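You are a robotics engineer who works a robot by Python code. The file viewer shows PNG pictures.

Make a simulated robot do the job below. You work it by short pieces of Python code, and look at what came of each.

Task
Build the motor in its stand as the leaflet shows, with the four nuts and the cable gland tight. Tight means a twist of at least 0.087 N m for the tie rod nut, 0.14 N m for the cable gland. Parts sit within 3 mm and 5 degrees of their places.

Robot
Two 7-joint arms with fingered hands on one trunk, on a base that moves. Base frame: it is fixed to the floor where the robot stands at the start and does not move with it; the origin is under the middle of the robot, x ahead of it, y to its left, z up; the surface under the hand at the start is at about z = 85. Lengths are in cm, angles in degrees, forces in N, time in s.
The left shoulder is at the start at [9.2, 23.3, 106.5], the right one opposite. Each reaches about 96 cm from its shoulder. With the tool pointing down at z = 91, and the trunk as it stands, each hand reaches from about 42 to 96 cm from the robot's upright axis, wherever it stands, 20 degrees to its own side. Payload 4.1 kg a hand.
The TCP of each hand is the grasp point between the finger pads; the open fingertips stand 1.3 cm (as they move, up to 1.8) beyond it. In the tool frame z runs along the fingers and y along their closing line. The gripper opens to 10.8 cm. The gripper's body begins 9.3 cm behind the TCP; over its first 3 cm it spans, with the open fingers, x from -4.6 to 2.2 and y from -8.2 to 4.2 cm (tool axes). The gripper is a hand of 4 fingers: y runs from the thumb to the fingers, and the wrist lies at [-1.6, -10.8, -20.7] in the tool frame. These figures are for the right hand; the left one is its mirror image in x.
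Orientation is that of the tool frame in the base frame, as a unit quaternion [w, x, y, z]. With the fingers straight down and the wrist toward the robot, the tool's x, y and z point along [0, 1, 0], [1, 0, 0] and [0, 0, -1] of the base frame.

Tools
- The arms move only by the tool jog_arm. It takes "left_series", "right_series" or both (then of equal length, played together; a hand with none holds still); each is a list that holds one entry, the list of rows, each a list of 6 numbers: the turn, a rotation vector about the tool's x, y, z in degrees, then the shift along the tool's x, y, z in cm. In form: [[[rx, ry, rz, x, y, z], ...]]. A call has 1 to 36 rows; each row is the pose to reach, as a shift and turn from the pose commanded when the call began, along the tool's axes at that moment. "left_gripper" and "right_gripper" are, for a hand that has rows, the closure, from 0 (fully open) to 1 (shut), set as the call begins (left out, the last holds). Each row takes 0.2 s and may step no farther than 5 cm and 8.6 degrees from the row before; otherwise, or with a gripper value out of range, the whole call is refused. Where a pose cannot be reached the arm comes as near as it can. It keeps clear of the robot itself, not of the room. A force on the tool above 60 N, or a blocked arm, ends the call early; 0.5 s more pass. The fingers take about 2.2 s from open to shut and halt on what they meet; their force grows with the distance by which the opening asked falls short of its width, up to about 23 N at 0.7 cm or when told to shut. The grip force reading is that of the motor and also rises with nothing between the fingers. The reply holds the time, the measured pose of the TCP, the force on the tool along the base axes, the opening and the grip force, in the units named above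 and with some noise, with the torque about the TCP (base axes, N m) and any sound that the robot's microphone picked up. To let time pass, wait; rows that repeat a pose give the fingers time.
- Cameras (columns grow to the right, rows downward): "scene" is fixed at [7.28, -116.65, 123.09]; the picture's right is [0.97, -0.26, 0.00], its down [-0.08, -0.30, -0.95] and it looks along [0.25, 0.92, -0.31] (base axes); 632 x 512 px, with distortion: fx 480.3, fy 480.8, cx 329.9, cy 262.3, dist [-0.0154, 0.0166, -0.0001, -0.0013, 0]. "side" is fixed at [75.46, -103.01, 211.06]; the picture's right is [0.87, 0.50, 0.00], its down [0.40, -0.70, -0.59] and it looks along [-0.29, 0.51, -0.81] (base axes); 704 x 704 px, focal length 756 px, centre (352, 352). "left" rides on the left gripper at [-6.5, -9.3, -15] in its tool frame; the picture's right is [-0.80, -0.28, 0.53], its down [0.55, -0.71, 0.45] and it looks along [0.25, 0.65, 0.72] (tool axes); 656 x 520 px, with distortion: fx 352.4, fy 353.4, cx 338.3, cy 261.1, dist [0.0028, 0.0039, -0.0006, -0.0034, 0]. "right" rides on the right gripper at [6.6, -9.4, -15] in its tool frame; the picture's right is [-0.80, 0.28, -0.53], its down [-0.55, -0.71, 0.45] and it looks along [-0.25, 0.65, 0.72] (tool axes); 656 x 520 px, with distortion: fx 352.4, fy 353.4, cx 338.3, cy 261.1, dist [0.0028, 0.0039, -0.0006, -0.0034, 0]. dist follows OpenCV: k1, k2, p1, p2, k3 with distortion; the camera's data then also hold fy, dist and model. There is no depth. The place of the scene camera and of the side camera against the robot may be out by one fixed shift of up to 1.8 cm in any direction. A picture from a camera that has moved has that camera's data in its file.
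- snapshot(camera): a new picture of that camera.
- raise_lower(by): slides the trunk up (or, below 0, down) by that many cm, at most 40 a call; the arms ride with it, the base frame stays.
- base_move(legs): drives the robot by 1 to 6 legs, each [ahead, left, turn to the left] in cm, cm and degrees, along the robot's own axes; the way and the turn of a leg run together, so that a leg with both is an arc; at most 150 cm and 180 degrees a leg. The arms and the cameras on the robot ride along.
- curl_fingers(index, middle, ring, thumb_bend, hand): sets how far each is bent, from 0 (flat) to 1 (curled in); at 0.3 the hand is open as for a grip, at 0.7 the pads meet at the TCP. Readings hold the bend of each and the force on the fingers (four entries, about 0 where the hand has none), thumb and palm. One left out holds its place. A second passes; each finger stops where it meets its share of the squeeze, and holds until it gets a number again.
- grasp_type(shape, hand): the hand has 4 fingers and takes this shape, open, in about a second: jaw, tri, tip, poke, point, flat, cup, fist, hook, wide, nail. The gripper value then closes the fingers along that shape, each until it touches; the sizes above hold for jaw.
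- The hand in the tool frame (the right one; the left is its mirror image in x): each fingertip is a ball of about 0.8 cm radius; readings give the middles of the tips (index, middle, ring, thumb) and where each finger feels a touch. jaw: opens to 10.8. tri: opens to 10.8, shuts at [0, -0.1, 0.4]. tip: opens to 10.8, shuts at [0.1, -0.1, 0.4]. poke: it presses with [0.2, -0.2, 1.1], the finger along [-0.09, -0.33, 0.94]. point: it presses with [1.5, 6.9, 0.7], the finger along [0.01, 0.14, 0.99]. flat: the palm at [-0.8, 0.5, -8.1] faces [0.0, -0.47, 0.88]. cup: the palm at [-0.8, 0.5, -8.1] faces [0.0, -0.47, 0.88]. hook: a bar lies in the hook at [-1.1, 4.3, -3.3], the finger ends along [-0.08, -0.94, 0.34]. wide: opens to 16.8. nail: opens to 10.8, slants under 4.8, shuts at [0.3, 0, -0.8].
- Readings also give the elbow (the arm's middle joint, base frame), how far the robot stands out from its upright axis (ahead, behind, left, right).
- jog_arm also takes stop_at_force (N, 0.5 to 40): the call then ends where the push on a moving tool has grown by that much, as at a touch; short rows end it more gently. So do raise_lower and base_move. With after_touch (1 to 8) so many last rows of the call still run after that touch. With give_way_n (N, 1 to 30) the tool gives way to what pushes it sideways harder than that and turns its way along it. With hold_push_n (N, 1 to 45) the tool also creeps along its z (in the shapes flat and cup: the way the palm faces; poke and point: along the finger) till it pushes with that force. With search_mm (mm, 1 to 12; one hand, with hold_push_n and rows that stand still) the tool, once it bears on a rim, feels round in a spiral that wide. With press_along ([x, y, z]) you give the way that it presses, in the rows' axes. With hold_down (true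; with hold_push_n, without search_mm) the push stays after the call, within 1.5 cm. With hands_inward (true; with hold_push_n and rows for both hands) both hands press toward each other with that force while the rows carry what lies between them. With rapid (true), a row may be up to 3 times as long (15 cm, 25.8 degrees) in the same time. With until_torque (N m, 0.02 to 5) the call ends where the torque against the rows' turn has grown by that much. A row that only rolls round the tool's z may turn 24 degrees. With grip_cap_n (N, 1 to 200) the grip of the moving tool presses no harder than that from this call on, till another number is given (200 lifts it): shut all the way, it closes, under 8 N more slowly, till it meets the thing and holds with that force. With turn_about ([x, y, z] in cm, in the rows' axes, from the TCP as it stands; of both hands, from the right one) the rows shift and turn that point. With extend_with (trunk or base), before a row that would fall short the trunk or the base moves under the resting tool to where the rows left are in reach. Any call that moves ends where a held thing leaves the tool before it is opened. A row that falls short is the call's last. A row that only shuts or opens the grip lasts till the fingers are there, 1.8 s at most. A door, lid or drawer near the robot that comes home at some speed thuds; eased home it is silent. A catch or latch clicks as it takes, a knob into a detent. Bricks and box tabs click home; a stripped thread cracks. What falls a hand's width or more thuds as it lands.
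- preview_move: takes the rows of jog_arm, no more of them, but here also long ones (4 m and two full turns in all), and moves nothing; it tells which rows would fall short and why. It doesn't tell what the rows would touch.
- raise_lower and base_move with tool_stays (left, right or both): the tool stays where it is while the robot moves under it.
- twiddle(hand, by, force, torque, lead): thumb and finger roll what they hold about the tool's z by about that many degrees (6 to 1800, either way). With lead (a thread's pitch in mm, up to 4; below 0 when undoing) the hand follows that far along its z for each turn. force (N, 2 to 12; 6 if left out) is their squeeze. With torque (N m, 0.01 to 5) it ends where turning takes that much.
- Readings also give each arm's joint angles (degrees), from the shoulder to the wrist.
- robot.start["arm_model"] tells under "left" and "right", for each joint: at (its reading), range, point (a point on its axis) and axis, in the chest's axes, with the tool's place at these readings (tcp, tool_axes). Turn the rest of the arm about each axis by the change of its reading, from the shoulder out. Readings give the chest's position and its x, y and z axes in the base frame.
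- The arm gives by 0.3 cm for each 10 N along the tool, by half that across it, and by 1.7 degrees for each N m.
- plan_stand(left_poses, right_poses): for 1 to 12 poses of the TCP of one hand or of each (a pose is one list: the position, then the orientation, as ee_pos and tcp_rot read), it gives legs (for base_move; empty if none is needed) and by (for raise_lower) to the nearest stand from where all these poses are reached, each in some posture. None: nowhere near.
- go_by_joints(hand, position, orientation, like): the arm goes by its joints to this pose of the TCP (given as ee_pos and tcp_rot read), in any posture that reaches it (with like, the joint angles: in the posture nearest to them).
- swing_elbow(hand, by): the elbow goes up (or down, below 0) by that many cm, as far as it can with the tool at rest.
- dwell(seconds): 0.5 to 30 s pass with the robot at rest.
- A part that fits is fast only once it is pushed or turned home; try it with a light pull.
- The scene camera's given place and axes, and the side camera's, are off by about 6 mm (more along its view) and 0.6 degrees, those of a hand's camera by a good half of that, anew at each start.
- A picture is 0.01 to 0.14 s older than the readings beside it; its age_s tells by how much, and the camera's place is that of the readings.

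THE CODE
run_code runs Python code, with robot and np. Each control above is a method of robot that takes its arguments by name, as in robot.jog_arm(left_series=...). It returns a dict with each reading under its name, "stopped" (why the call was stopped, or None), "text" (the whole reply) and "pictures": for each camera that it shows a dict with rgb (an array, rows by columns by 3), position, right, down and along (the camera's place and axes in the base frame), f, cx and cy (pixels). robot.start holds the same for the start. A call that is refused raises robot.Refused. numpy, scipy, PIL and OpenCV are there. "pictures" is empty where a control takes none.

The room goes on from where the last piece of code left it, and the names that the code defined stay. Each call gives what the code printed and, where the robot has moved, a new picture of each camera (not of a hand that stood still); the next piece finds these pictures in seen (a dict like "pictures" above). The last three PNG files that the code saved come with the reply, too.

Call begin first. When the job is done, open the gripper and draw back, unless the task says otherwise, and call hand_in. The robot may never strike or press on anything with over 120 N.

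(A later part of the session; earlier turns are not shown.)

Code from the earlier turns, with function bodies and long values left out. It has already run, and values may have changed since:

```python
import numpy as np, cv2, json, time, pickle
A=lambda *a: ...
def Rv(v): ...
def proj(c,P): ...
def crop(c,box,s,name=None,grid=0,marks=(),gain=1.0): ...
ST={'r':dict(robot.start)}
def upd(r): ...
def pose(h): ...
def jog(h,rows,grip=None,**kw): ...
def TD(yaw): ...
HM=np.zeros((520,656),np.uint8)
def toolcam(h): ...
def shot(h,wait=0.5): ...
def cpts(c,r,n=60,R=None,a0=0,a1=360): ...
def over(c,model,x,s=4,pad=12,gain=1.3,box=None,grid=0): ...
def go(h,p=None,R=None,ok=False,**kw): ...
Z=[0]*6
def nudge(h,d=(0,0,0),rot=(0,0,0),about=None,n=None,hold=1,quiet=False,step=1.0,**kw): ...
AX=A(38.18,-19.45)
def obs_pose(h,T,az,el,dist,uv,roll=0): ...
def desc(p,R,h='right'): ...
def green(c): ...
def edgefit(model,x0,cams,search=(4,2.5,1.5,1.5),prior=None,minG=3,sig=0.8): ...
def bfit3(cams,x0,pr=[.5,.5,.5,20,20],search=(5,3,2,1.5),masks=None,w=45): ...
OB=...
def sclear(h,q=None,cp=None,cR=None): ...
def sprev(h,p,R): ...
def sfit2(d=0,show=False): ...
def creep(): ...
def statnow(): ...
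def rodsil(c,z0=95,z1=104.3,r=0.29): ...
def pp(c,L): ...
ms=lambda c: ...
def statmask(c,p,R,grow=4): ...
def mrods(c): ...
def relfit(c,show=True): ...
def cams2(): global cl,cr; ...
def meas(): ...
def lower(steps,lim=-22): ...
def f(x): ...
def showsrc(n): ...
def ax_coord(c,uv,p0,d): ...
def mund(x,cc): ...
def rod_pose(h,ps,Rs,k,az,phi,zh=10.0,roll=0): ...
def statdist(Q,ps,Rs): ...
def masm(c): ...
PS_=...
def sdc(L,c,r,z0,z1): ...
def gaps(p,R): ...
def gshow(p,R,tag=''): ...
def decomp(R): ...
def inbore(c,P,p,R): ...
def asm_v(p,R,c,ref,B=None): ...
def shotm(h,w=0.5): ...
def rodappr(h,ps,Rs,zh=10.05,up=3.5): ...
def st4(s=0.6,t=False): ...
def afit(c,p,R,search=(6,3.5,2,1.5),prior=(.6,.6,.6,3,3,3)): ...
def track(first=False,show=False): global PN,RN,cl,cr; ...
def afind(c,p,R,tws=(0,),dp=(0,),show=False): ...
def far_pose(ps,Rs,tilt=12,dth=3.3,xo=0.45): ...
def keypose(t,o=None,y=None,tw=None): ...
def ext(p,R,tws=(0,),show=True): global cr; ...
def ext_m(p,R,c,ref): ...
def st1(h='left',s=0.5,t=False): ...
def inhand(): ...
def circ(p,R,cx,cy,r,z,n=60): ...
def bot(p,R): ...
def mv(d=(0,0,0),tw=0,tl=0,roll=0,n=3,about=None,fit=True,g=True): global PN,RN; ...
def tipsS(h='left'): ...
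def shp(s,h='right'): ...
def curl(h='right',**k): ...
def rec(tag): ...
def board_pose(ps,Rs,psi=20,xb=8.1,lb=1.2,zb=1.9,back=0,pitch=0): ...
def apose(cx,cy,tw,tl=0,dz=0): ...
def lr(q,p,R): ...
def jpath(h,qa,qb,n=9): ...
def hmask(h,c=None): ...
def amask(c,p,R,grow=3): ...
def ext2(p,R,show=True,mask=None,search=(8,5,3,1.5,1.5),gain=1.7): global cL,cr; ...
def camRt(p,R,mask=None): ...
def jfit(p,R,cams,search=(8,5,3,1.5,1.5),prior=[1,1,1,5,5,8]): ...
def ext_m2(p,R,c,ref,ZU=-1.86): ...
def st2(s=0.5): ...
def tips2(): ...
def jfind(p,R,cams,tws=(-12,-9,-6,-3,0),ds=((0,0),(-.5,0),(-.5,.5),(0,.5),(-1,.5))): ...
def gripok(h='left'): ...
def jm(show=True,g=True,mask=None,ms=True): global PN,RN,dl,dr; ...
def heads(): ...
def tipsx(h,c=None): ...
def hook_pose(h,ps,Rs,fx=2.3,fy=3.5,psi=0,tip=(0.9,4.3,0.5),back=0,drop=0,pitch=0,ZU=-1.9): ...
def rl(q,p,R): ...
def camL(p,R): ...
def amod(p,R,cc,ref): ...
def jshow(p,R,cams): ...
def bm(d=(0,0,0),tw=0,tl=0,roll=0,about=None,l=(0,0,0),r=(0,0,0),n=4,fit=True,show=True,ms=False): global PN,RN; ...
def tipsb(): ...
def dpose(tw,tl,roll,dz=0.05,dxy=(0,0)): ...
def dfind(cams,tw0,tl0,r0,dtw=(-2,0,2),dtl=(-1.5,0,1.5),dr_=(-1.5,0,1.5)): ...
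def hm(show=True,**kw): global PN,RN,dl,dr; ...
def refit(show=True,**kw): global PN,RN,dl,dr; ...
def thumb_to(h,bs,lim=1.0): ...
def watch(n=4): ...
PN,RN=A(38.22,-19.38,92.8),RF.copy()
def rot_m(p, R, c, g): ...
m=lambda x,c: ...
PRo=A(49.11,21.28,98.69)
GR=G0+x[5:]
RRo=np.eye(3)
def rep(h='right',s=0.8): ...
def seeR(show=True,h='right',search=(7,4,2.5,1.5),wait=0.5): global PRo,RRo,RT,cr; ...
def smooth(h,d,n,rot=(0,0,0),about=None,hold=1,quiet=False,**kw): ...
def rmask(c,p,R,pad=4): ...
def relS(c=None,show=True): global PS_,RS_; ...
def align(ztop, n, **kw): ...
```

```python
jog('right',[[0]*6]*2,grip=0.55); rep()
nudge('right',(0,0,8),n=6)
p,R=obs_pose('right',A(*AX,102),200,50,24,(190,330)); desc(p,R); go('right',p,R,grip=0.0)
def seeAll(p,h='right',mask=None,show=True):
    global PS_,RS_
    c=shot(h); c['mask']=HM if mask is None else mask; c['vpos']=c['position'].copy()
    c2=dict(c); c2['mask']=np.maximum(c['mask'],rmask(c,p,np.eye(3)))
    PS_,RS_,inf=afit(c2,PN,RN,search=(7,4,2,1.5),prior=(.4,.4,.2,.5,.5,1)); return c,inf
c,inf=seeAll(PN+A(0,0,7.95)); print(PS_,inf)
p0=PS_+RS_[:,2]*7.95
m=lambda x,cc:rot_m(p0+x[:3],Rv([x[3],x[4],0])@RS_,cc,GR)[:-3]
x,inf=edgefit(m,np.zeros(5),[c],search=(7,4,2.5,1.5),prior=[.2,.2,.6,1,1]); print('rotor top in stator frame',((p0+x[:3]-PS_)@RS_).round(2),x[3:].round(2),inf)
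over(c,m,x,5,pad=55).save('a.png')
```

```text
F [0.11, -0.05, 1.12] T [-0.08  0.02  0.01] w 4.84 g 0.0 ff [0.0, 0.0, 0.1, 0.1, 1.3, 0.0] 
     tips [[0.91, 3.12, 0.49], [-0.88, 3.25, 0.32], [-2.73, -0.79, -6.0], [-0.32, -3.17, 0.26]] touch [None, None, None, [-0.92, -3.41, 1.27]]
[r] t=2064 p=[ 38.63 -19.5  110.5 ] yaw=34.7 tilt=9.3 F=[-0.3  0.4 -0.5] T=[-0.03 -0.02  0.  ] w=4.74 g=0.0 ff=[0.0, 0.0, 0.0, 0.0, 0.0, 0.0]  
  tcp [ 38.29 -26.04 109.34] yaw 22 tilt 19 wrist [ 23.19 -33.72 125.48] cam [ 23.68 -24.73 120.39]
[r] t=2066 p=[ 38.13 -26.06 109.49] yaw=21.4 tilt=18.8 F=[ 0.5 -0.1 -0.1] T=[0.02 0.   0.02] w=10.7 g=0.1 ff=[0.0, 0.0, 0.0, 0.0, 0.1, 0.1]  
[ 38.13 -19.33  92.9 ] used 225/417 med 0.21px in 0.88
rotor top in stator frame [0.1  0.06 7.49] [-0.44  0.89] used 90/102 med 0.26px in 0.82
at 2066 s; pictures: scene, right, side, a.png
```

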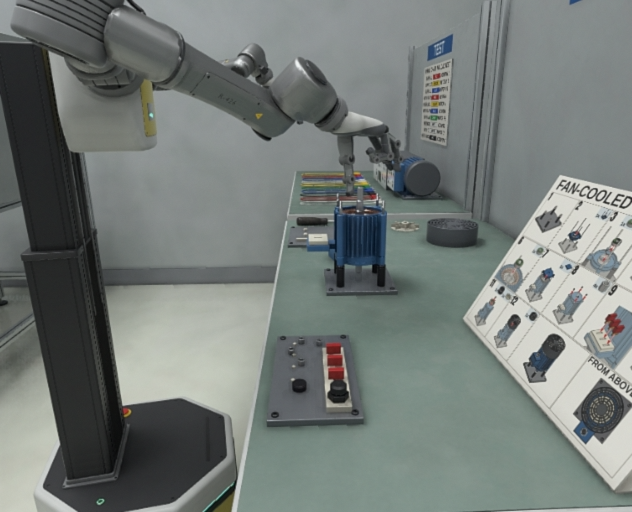

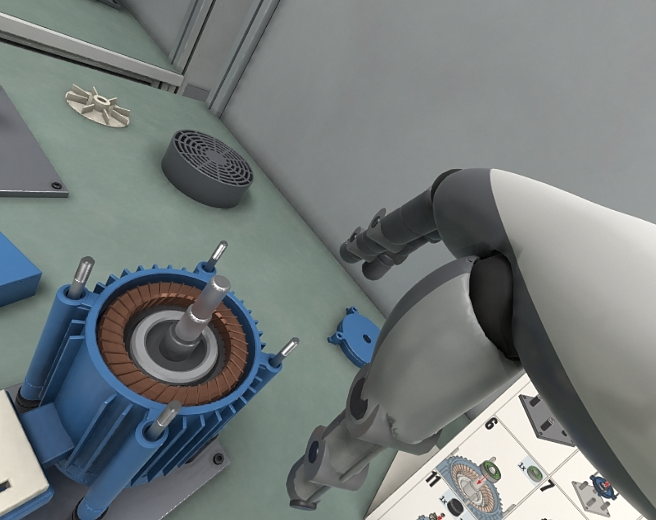

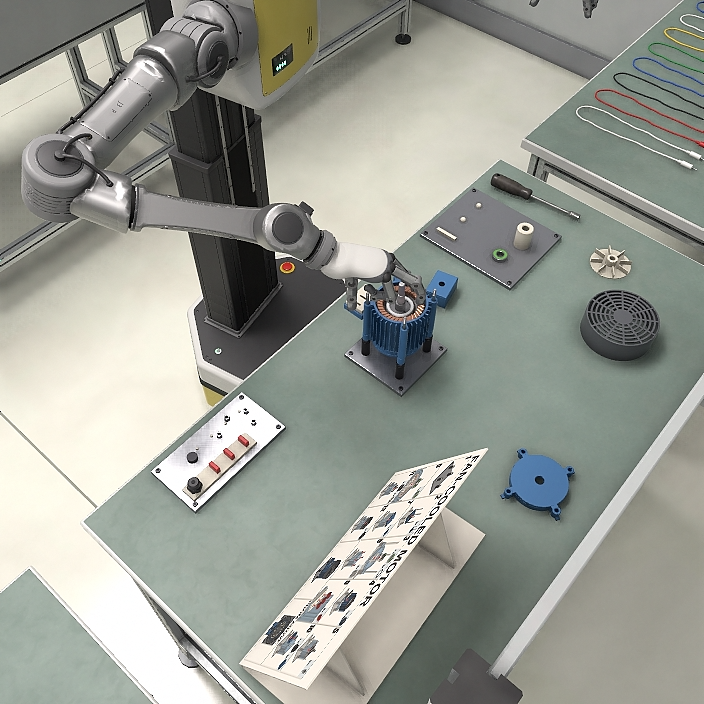

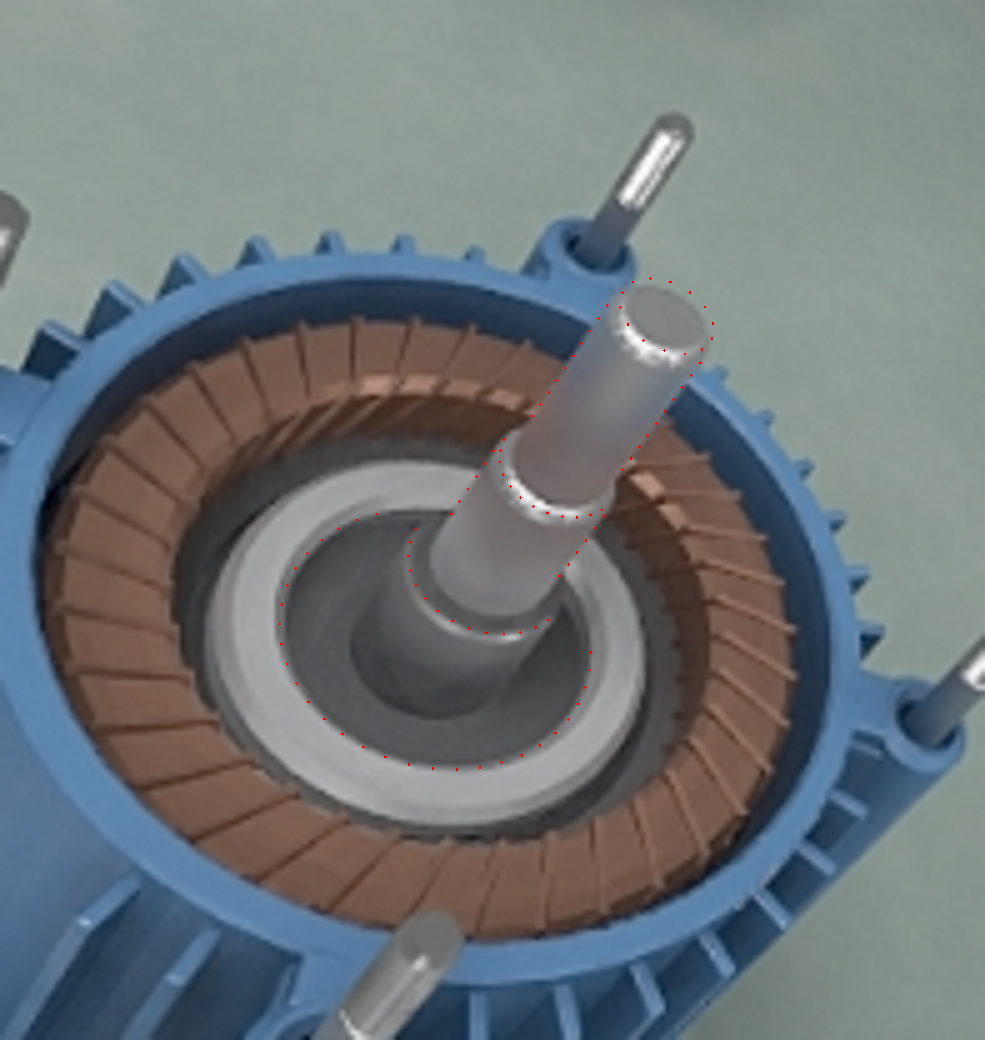

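```python
OB['rods']=np.vstack([OB['rods'],[A(*AX,z) for z in (103,105,106.8)]]); OB['rotor']=A([[49.1,21.3,z] for z in (88,90,91)])
R=TD(35)
go('right',A(41,-15,114),R); shp('nail')
go('right',A(46.28,15.07,98),R,via=[(A(45,10,112),R)],grip=0.56); print(ST['r']['right_fingertips'],ST['r']['right_gripper_width'],sclear('right'))
b1=shot('right'); sprev('right',A(46.28,15.07,86.2),R)
go('right',A(46.28,15.07,90),R); b2=shot('right'); print(sclear('right'))
xb=bfit3([b1,b2],A(46.28,15.07,87.15,0,0),pr=[.5,.5,.3,1,1],w=50)
```

```text
[r] t=2068 p=[ 41.04 -14.97 113.82] yaw=34.8 tilt=0.4 F=[ 0.2 -0.5 -0.7] T=[-0.01 -0.03  0.01] w=10.7 g=0.0 ff=[0.1, 0.1, 0.0, 0.0, 0.0, 0.0]  
[r] t=2072 p=[46.21 15.28 98.31] yaw=35.3 tilt=0.1 F=[-0.4  0.5 -0.9] T=[ 0.04 -0.02  0.03] w=4.81 g=0.0 ff=[0.0, 0.0, 0.0, 0.0, 0.0, 0.0]  
[[-0.03, 3.15, -0.81], [-0.95, -0.39, -5.16], [-2.73, -0.79, -6.0], [-0.15, -3.19, -0.93]] 4.81 {'rotor': 23.4, 'rods': 8.2, 'leaf': 39.3, 'lid': 22.6, 'bench': 22.1}
   right q [ 49.  29. -72.  93.  28. -53.  48.] e0.00 {'rotor': 14.1, 'rods': 3.7, 'leaf': 39.6, 'lid': 11.0, 'bench': 13.1}
[r] t=2074 p=[46.37 15.17 89.91] yaw=34.8 tilt=0.4 F=[-0.2 -0.7  0.3] T=[ 0.01  0.02 -0.04] w=4.81 g=0.0 ff=[0.0, 0.0, 0.0, 0.1, 0.0, 0.0]  
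{'rotor': 16.7, 'rods': 4.4, 'leaf': 39.5, 'lid': 14.7, 'bench': 17.1}
bearing [46.25 14.99 87.22 -0.03 -0.02] used 176/180 med 0.29px in 0.69 tilt 0.0 high side az -60
at 2075 s; pictures: scene, right, side, a.png
```

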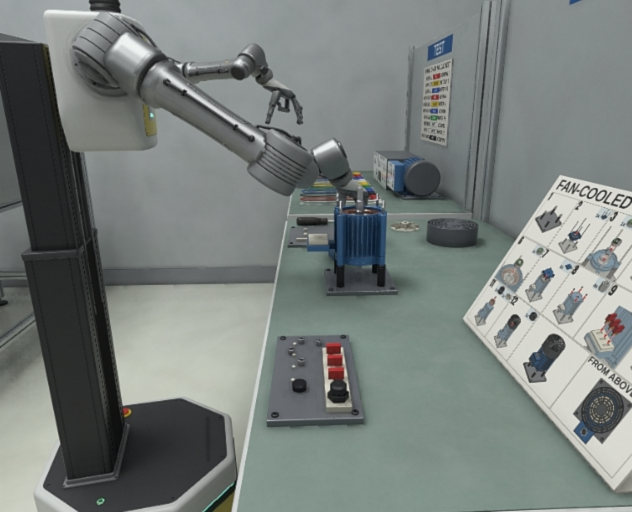

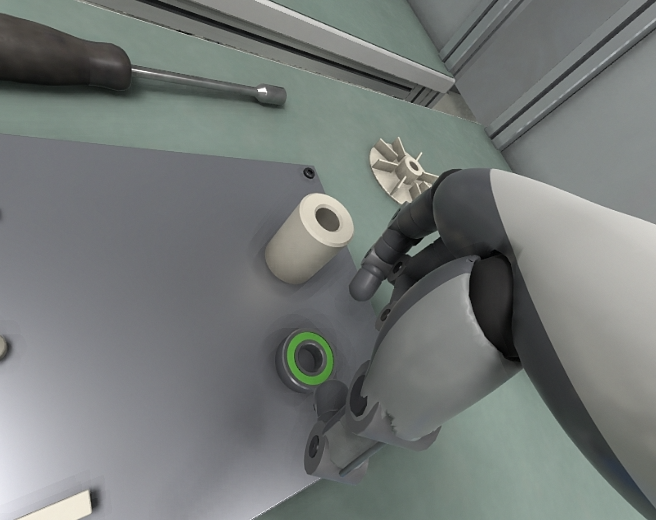

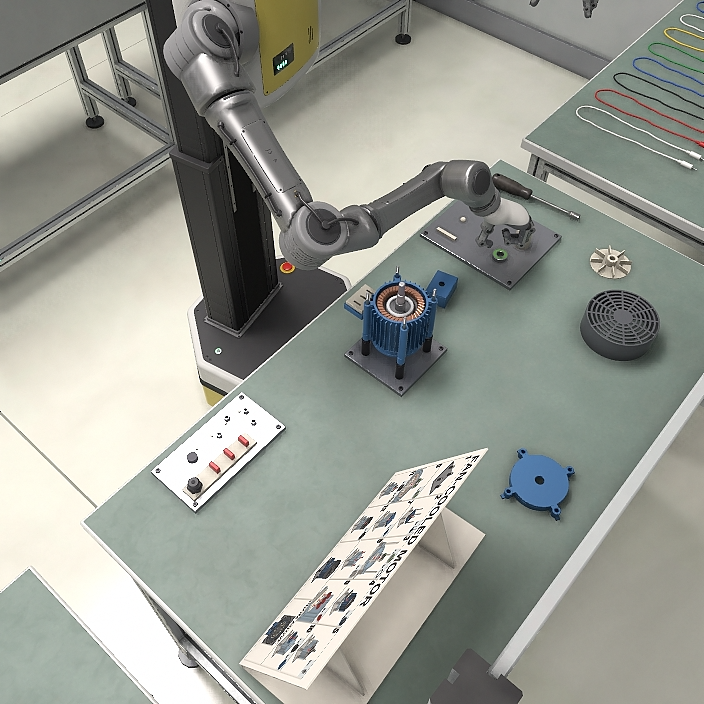

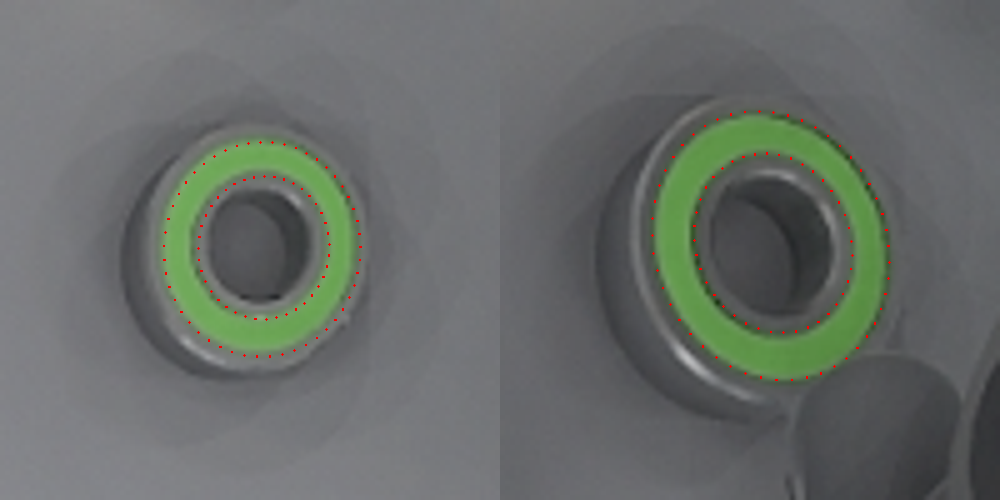

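```python
r=upd(robot.swing_elbow(hand='right',by=7)); print(r['right_elbow'],r['right_joint angles'],sclear('right'))
R=TD(12); sprev('right',A(46.25,15.0,86.2),R)
go('right',A(46.25,15.0,89),R); print(sclear('right'))
NM=np.zeros((520,656),np.uint8)
cv2.fillPoly(NM,[np.array([(656,150),(440,165),(345,270),(346,300),(368,303),(385,320),(366,362),(345,378),(312,378),(298,440),(298,520),(656,520)])],1)
b2=shot('right'); xb=bfit3([b2],A(46.25,14.99,87.2,0,0),pr=[.5,.5,.02,.5,.5],w=50,masks=[NM]); print('in tool',(xb[:3]-b2['tp'])@b2['tR'])
```

```text
[24.2, -22.9, 119.04] [61.8, 34.7, -86.6, 98.0, 31.1, -48.5, 63.0] {'rotor': 16.7, 'rods': 5.7, 'leaf': 39.3, 'lid': 14.7, 'bench': 17.1}
   right q [ 55.  28. -83.  93.  20. -64.  82.] e0.00 {'rotor': 13.6, 'rods': 5.1, 'leaf': 40.0, 'lid': 12.2, 'bench': 13.1}
[r] t=2077 p=[46.28 14.96 88.99] yaw=11.9 tilt=0.3 F=[-0.1 -0.5 -0.6] T=[ 0.   -0.03  0.01] w=4.81 g=0.1 ff=[0.1, 0.0, 0.0, 0.0, 0.0, 0.0]  
{'rotor': 15.7, 'rods': 6.0, 'leaf': 39.8, 'lid': 15.0, 'bench': 16.3}
bearing [46.21 15.13 87.2   0.03  0.14] used 90/90 med 0.25px in 0.84 tilt 0.1 high side az 168
in tool [0.24 0.05 1.8 ]
at 2077 s; pictures: scene, right, side, a.png
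```

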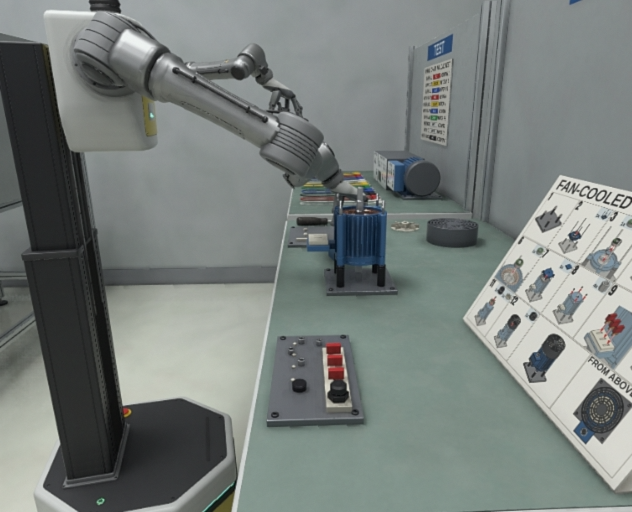

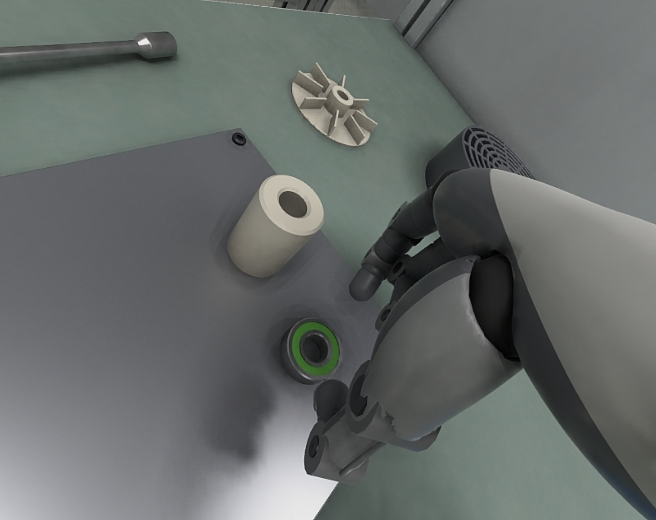

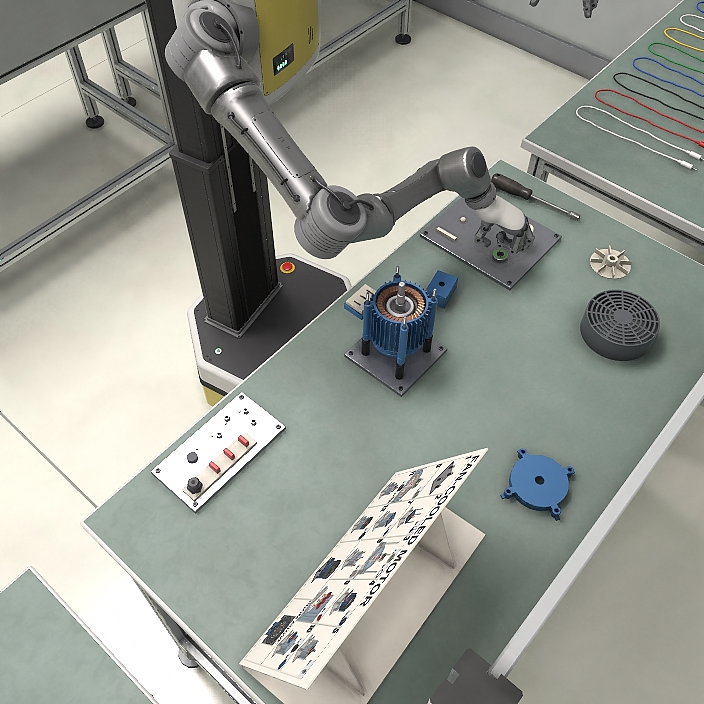

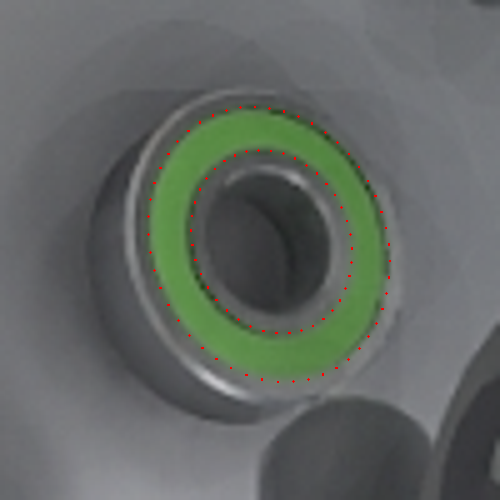

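```python
def tmove(h,d,rot=(0,0,0),n=None,**kw):
    R=pose(h)[1]; return nudge(h,R@A(d),R@A(rot),n=n,**kw)
def bear_t(c,x0,pr=(.3,.3,.3,8,8),mask=None,show=True,h='right'):
    t=toolcam(h); t['rgb']=c['rgb']; t.pop('_f',None); t.pop('_g',None); g=green(t); g['mask']=NM if mask is None else mask
    m=lambda x,cc:[cpts(x[:3],1.47,50,Rv([x[3],x[4],0])),cpts(x[:3],1.03,40,Rv([x[3],x[4],0]))]
    x,inf=edgefit(m,A(x0),[g],search=(5,3,2,1.5),prior=list(pr),minG=5); print('   bearing in tool',x.round(2),inf)
    if show: over(t,m,x,6,pad=35).save('a.png')
    return x
tmove('right',(0.25,0.05,1.9),n=4)
r=tmove('right',(0,0,1.0),n=7,stop_at_force=2.5); rep()
xt=bear_t(shot('right'),[0,0,-0.95,0,0],pr=(.3,.3,.1,1,1))
```

```text
[r] t=2078 p=[46.26 15.23 87.08] yaw=12.2 tilt=0.5 F=[-0.4 -0.2  0.2] T=[-0.03  0.01  0.01] w=4.81 g=0.1 ff=[0.0, 0.0, 0.0, 0.0, 0.0, 0.1]  
[r] t=2080 p=[46.22 15.13 86.18] yaw=12.2 tilt=0.5 F=[0.6 0.  0.7] T=[ 0.01  0.02 -0.02] w=4.81 g=0.1 ff=[0.8, 0.0, 0.0, 0.0, 0.0, 0.0]  
  F [0.22, -0.03, 1.04] T [ 0.01  0.   -0.01] w 4.76 g 0.2 ff [0.9, 0.0, 0.0, 0.1, 0.1, 0.1] 
     tips [[-0.07, 3.08, -0.82], [-0.95, -0.39, -5.16], [-2.73, -0.79, -6.0], [-0.15, -3.19, -0.93]] touch [[0.37, 2.86, 0.11], None, None, None]
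   bearing in tool [-0.07  0.03 -1.01 -0.42 -0.08] used 85/90 med 0.24px in 0.89
at 2082 s; pictures: scene, right, side, a.png
```

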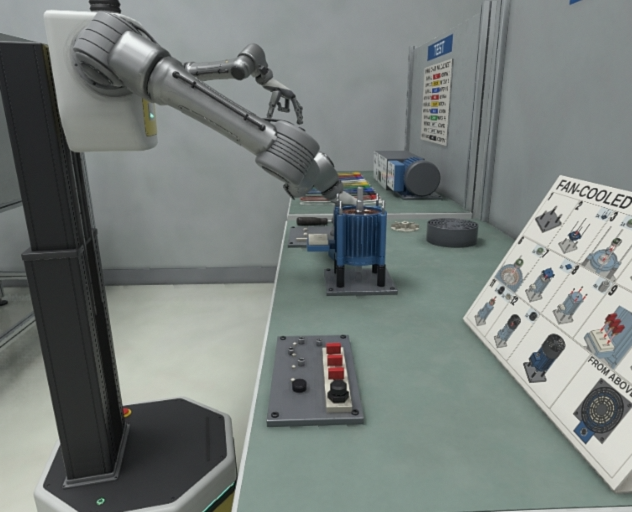

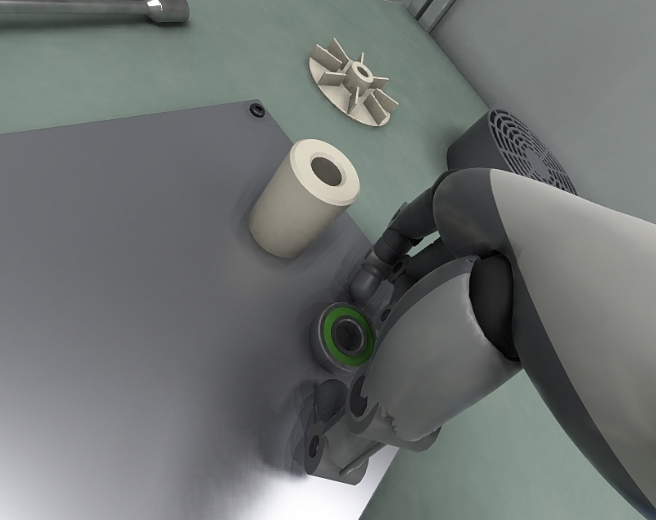

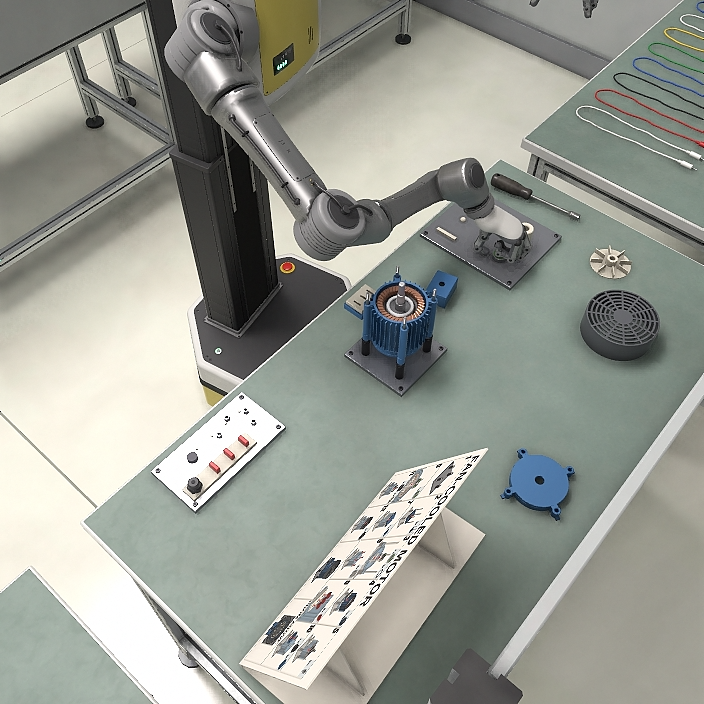

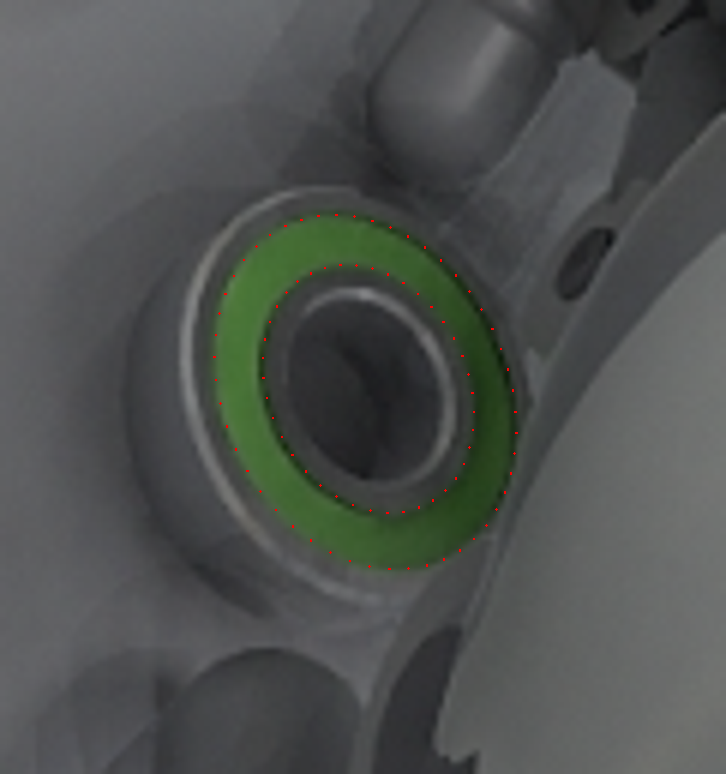

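```python
nudge('right',(0,0,0.05),quiet=True)
jog('right',[Z]*8,grip=1.0,grip_cap_n=7); rep()
nudge('right',(0,0,2.5),step=0.5); rep()
NM2=np.zeros((520,656),np.uint8)
cv2.fillPoly(NM2,[np.array([(656,150),(440,165),(335,280),(338,308),(362,312),(385,320),(366,358),(345,362),(312,368),(298,440),(298,520),(656,520)])],1)
xt=bear_t(shot('right'),xt,mask=NM2)
```

```text
F [0.53, 0.13, -0.06] T [ 0.   -0.02 -0.01] w 2.8 g 6.4 ff [5.9, 0.0, 0.1, 0.0, 6.0, 0.1] 
     tips [[0.19, 2.0, -0.81], [-0.95, -0.32, -6.18], [-2.73, -0.5, -7.03], [0.0, -2.35, -0.86]] touch [[0.17, 1.53, -0.78], None, None, [0.02, -1.7, -0.96]]
[r] t=2087 p=[46.19 15.11 88.69] yaw=12.2 tilt=0.5 F=[ 0.6 -0.6  0.3] T=[0.03 0.   0.  ] w=2.78 g=7.2 ff=[6.0, 0.1, 0.0, 0.0, 5.9, 0.1]  
  F [0.22, 0.03, -0.66] T [-0.01 -0.02  0.  ] w 2.78 g 6.5 ff [5.9, 0.1, 0.1, 0.0, 5.9, 0.1] 
     tips [[0.19, 2.0, -0.81], [-0.95, -0.32, -6.18], [-2.73, -0.5, -7.03], [0.0, -2.35, -0.86]] touch [[0.12, 1.52, -0.79], None, None, [-0.02, -1.68, -0.86]]
   bearing in tool [-0.07 -0.06 -0.93  0.34 -0.99] used 65/90 med 0.17px in 0.91
at 2088 s; pictures: scene, right, side, a.png
```

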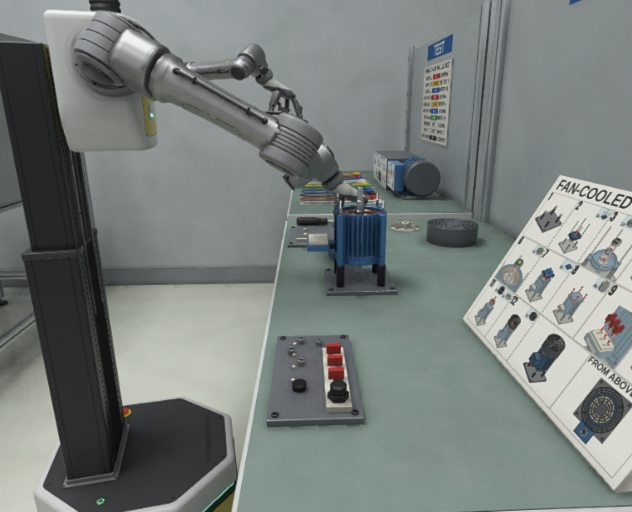

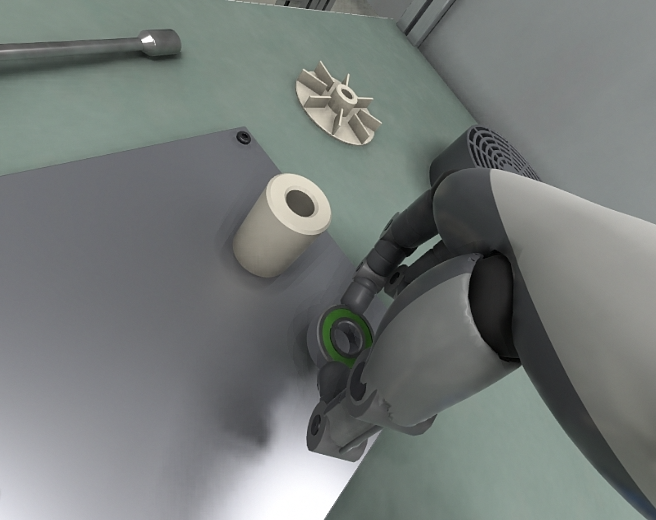

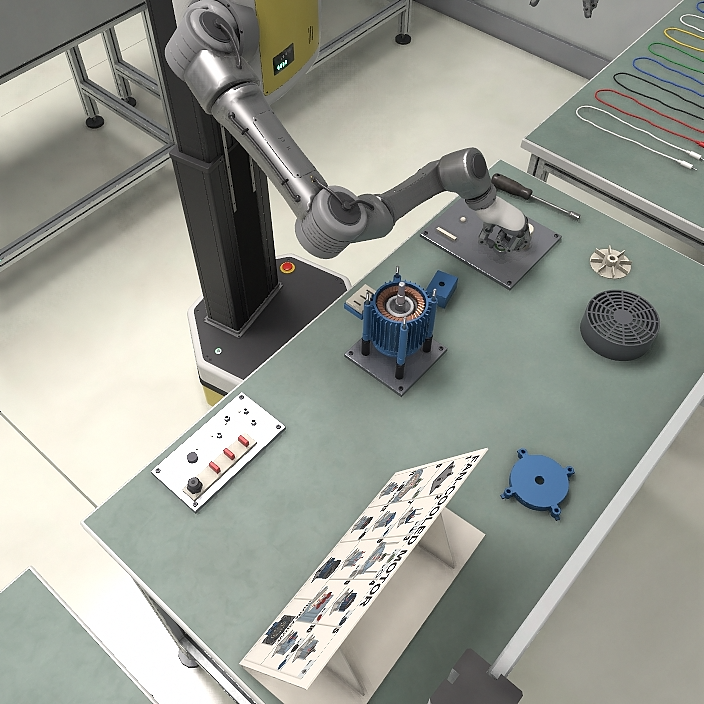

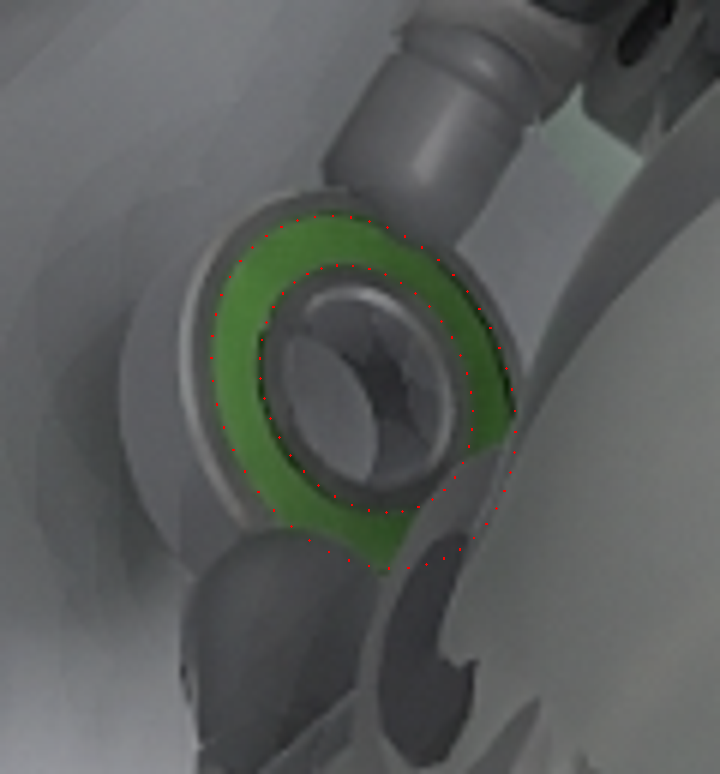

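```python
R=TD(70)
smooth('right',(0,0,22),14)
print(sclear('right')); sprev('right',A(38.2,-19.35,102),R)
p,R0=pose('right'); smooth('right',A(38.2,-19.35,110.5)-p,24,rot=(0,0,58)); print(sclear('right'))
def see_shaft(c,mask,ztop=7.49,show=True,parts=slice(0,-3)):
    global PS_,RS_,PRo,RRo
    c['mask']=mask; c['vpos']=c['position'].copy()
    c2=dict(c); c2['mask']=np.maximum(c['mask'],rmask(c,PN+A(0,0,ztop),np.eye(3)))
    PS_,RS_,inf=afit(c2,PN,RN,search=(7,4,2,1.5),prior=(.4,.4,.2,.5,.5,1)); print('   stator',PS_.round(2),np.degrees(RS_[:2,2]).round(1),inf)
    piv=PS_-RS_[:,2]*0.5
    def pr(x): R=Rv([x[0],x[1],0])@RS_; return piv+R[:,2]*(ztop+0.5+x[2]),R
    m=lambda x,cc:rot_m(*pr(x),cc,GR)[parts]
    x,inf=edgefit(m,np.zeros(3),[c],search=(5,3,2,1.5),prior=[1,1,.1]); PRo,RRo=pr(x); print('   rotor',x.round(2),inf,'shaft top',(PRo+RRo[:,2]*6.34).round(2))
    if show:
        mk=[proj(c,a) for a,b in m(x,c)]+[(proj(c,a),(0,255,0)) for a,b in asm_v(PS_,RS_,c,(PS_,RS_))]
        crop(c,(160,220,420,500),3.8,'a.png',gain=1.5,marks=mk,grid=20)
c=shot('right'); xt=bear_t(c,xt,mask=NM2,show=False)
BMk=cv2.circle(NM2.copy(),(340,340),38,1,-1)
see_shaft(c,BMk)
print('bearing bottom',c['tp']+c['tR']@(xt[:3]+A(0,0,1.1)))
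```

```text
[r] t=2092 p=[ 46.12  14.96 110.48] yaw=12.2 tilt=0.5 F=[-0.8 -0.3  0.2] T=[ 0.01  0.01 -0.01] w=2.86 g=6.9 ff=[6.3, 0.1, 0.0, 0.0, 6.1, 0.0]  
{'rotor': 34.4, 'rods': 14.2, 'leaf': 41.0, 'lid': 33.7, 'bench': 32.6}
   right q [ 60.  84. -74. 112. 114. -41. -43.] e0.00 {'rotor': 52.4, 'rods': 9.5, 'leaf': 29.3, 'lid': 32.8, 'bench': 28.9}
[r] t=2098 p=[ 38.08 -19.32 110.43] yaw=70.0 tilt=0.4 F=[ 0.4  0.5 -1. ] T=[ 0.03 -0.02  0.02] w=2.86 g=6.9 ff=[6.2, 0.0, 0.0, 0.0, 6.1, 0.1]  
{'rotor': 56.9, 'rods': 17.3, 'leaf': 34.0, 'lid': 39.9, 'bench': 37.8}
   bearing in tool [-0.11  0.04 -0.84  0.65 -0.98] used 67/90 med 0.37px in 0.69
   stator [ 38.21 -19.3   92.87] [-0.1 -0.3] used 265/482 med 0.17px in 0.93
   rotor [ 0.48 -0.73 -0.03] used 85/102 med 0.20px in 0.76 shaft top [ 38.01 -19.49 106.66]
bearing bottom [ 38.2  -19.4  110.27]
at 2098 s; pictures: scene, right, side, a.png
```

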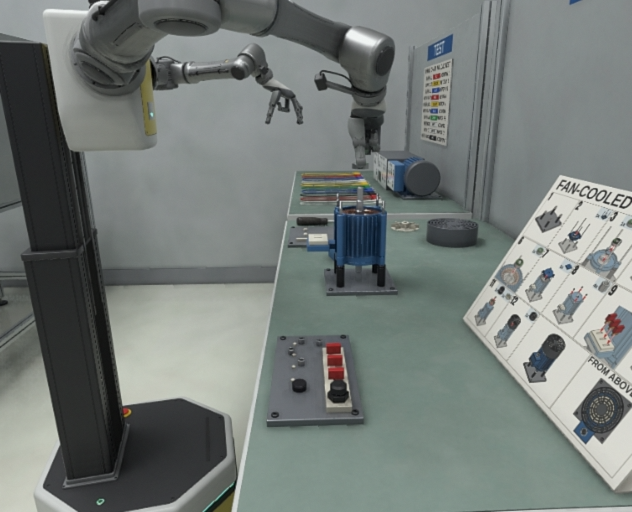

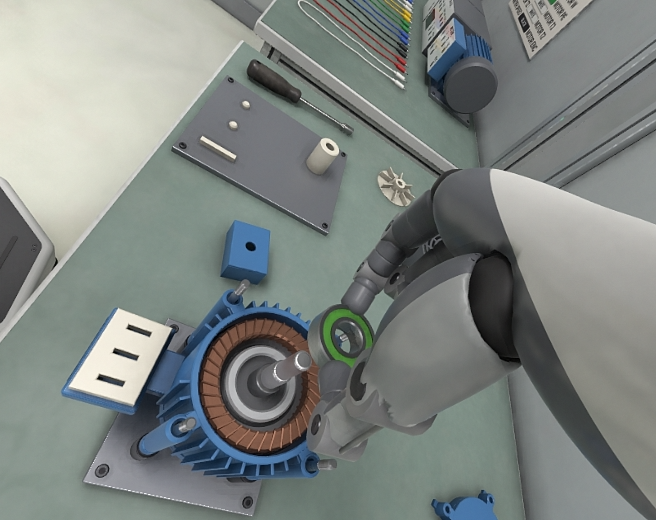

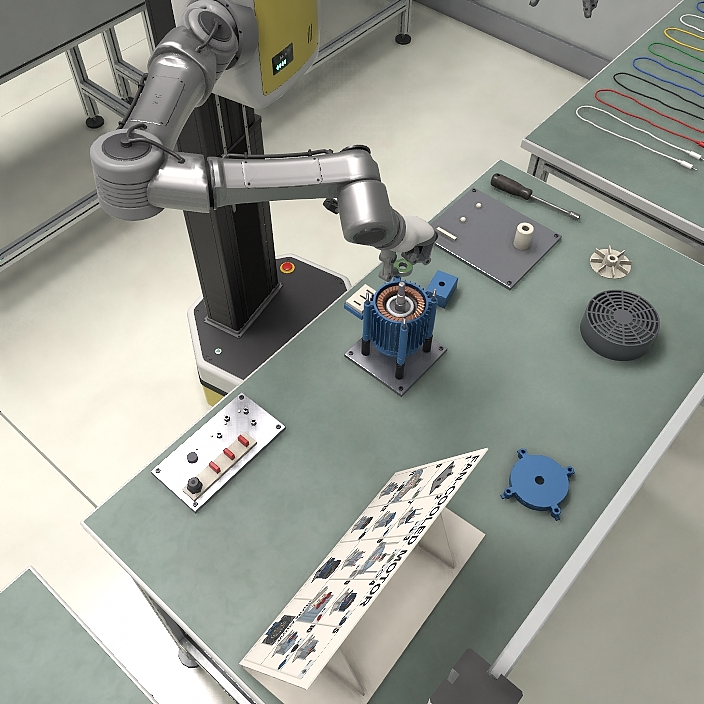

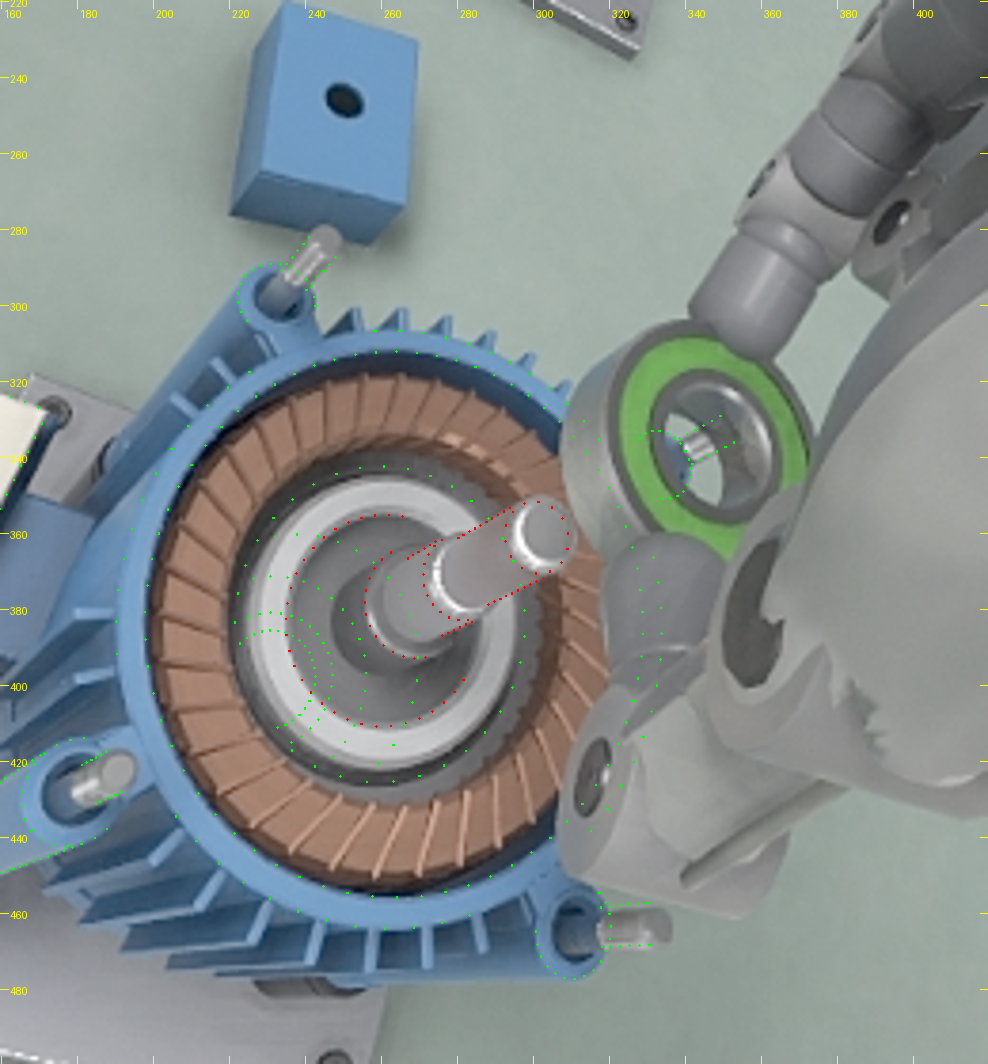

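```python
xt=A(-0.09,-0.02,-0.9,0.4,-1.0)
bb=c['tp']+c['tR']@(xt[:3]+A(0,0,1.1)); st=PRo+RRo[:,2]*6.34
nudge('right',st+A(0,0,1.2)-bb)
c=shot('right'); xt=bear_t(c,xt,pr=(.2,.2,.05,3,3),mask=NM2,show=False); see_shaft(c,BMk)
bb=c['tp']+c['tR']@(xt[:3]+A(0,0,1.1)); st=PRo+RRo[:,2]*6.34; print(bb-st)
```

```text
[r] t=2100 p=[ 38.03 -19.28 107.98] yaw=70.0 tilt=0.4 F=[ 0.2 -0.5 -0.8] T=[ 0.01 -0.01  0.01] w=2.86 g=7.5 ff=[6.1, 0.0, 0.1, 0.1, 6.2, 0.0]  
   bearing in tool [-0.09  0.01 -0.89  1.28 -0.96] used 67/90 med 0.39px in 0.66
   stator [ 38.26 -19.31  92.81] [-0.1 -0.2] used 262/472 med 0.18px in 0.94
   rotor [ 0.45 -0.65 -0.05] used 64/102 med 0.26px in 0.80 shaft top [ 38.07 -19.46 106.58]
[-0.08  0.08  1.16]
at 2100 s; pictures: scene, right, side, a.png
```

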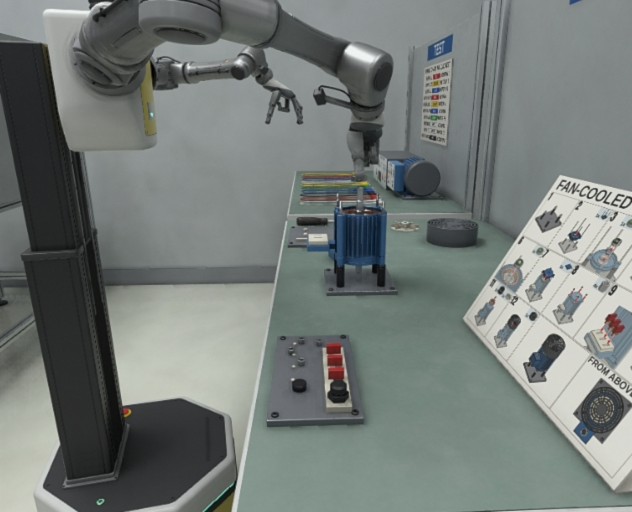

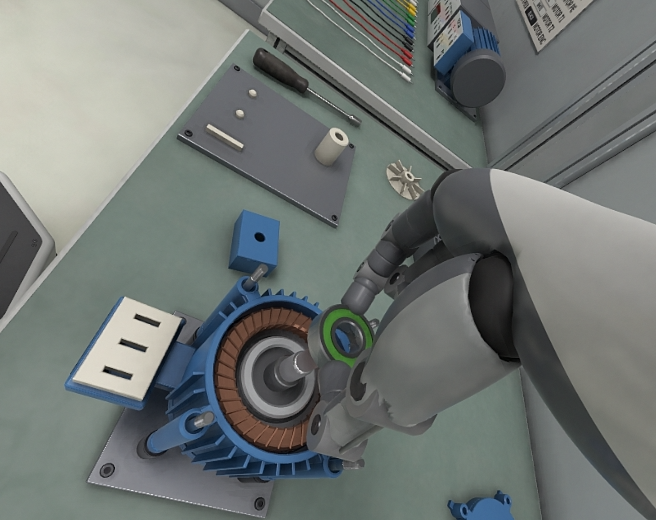

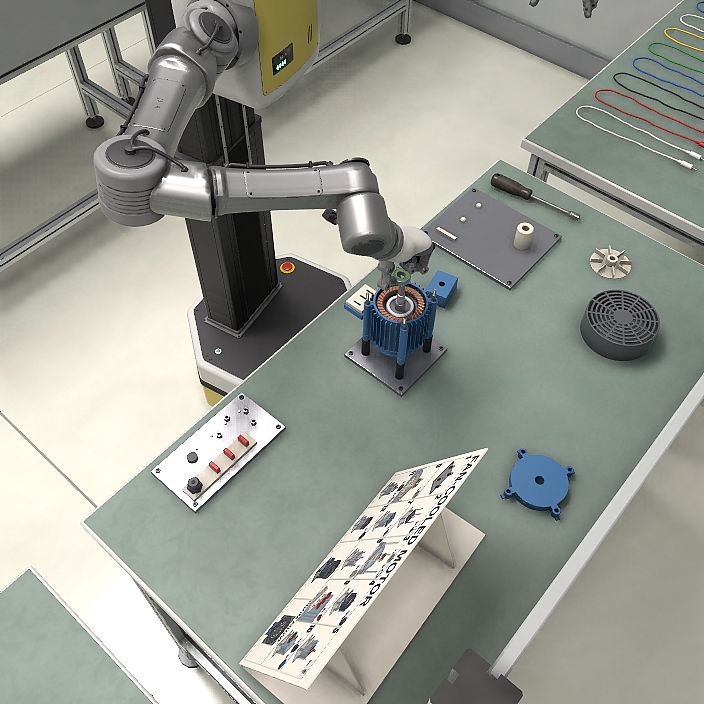

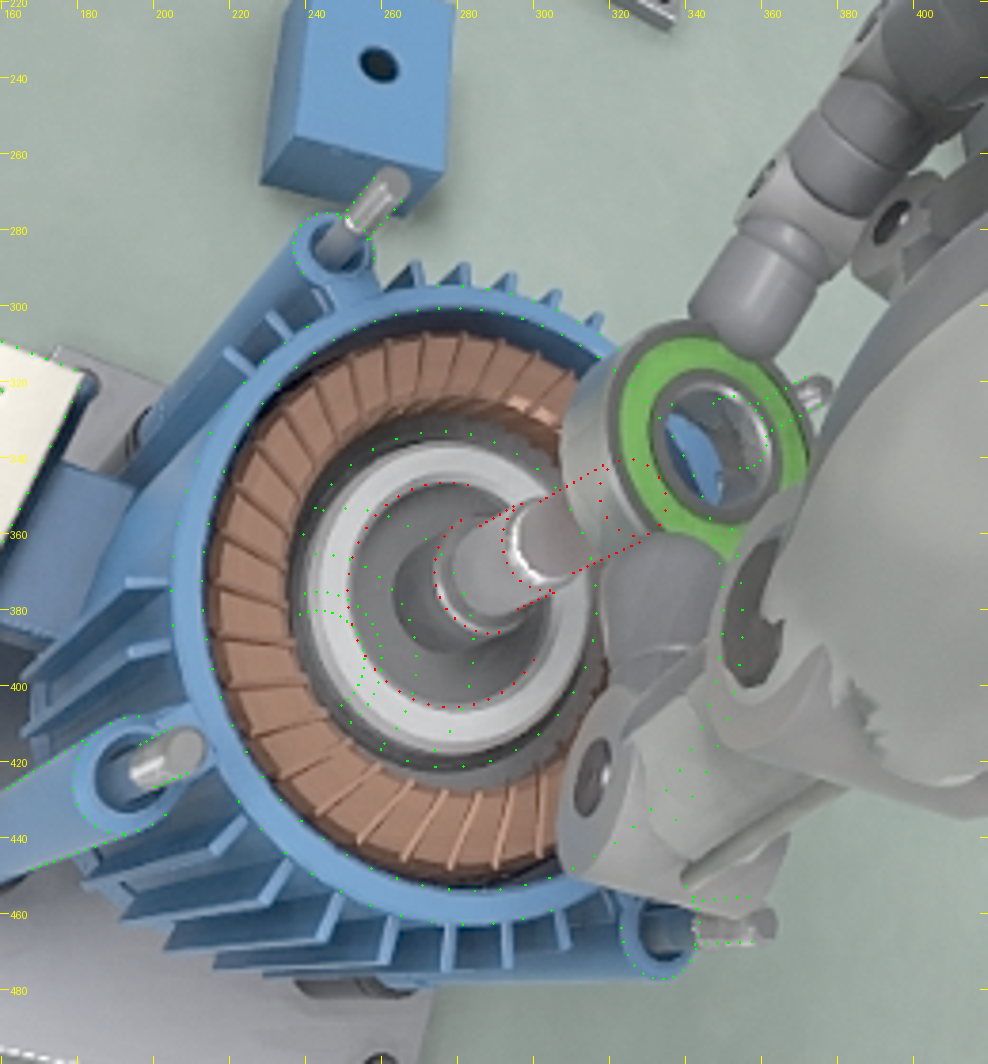

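```python
nudge('right',(0.08,-0.08,-0.5),n=2,quiet=True)
r=nudge('right',-RRo[:,2]*2.9,n=14,stop_at_force=2); rep()
c=shot('right'); xt=bear_t(c,xt,pr=(.2,.2,.1,5,5),mask=NM2,show=False)
crop(c,(280,260,410,400),7,'a.png',gain=1.5)
```

```text
[r] t=2104 p=[ 38.04 -19.36 104.64] yaw=70.0 tilt=0.3 F=[-0.5 -0.2 -0.5] T=[0.02 0.01 0.01] w=2.88 g=6.3 ff=[6.5, 0.1, 0.0, 0.0, 6.4, 0.1]  
  F [0.02, 0.16, -0.32] T [0.   0.01 0.04] w 2.88 g 7.1 ff [6.5, 0.0, 0.0, 0.1, 6.4, 0.0] 
     tips [[0.17, 1.98, -0.82], [-0.94, -0.22, -6.23], [-2.67, -0.38, -7.13], [0.07, -2.33, -0.91]] touch [[0.1, 1.48, -0.78], None, None, [-0.01, -1.59, -0.88]]
   bearing in tool [-0.11 -0.02 -0.88  1.06 -2.79] used 56/90 med 0.40px in 0.66
at 2106 s; pictures: scene, right, side, a.png
```

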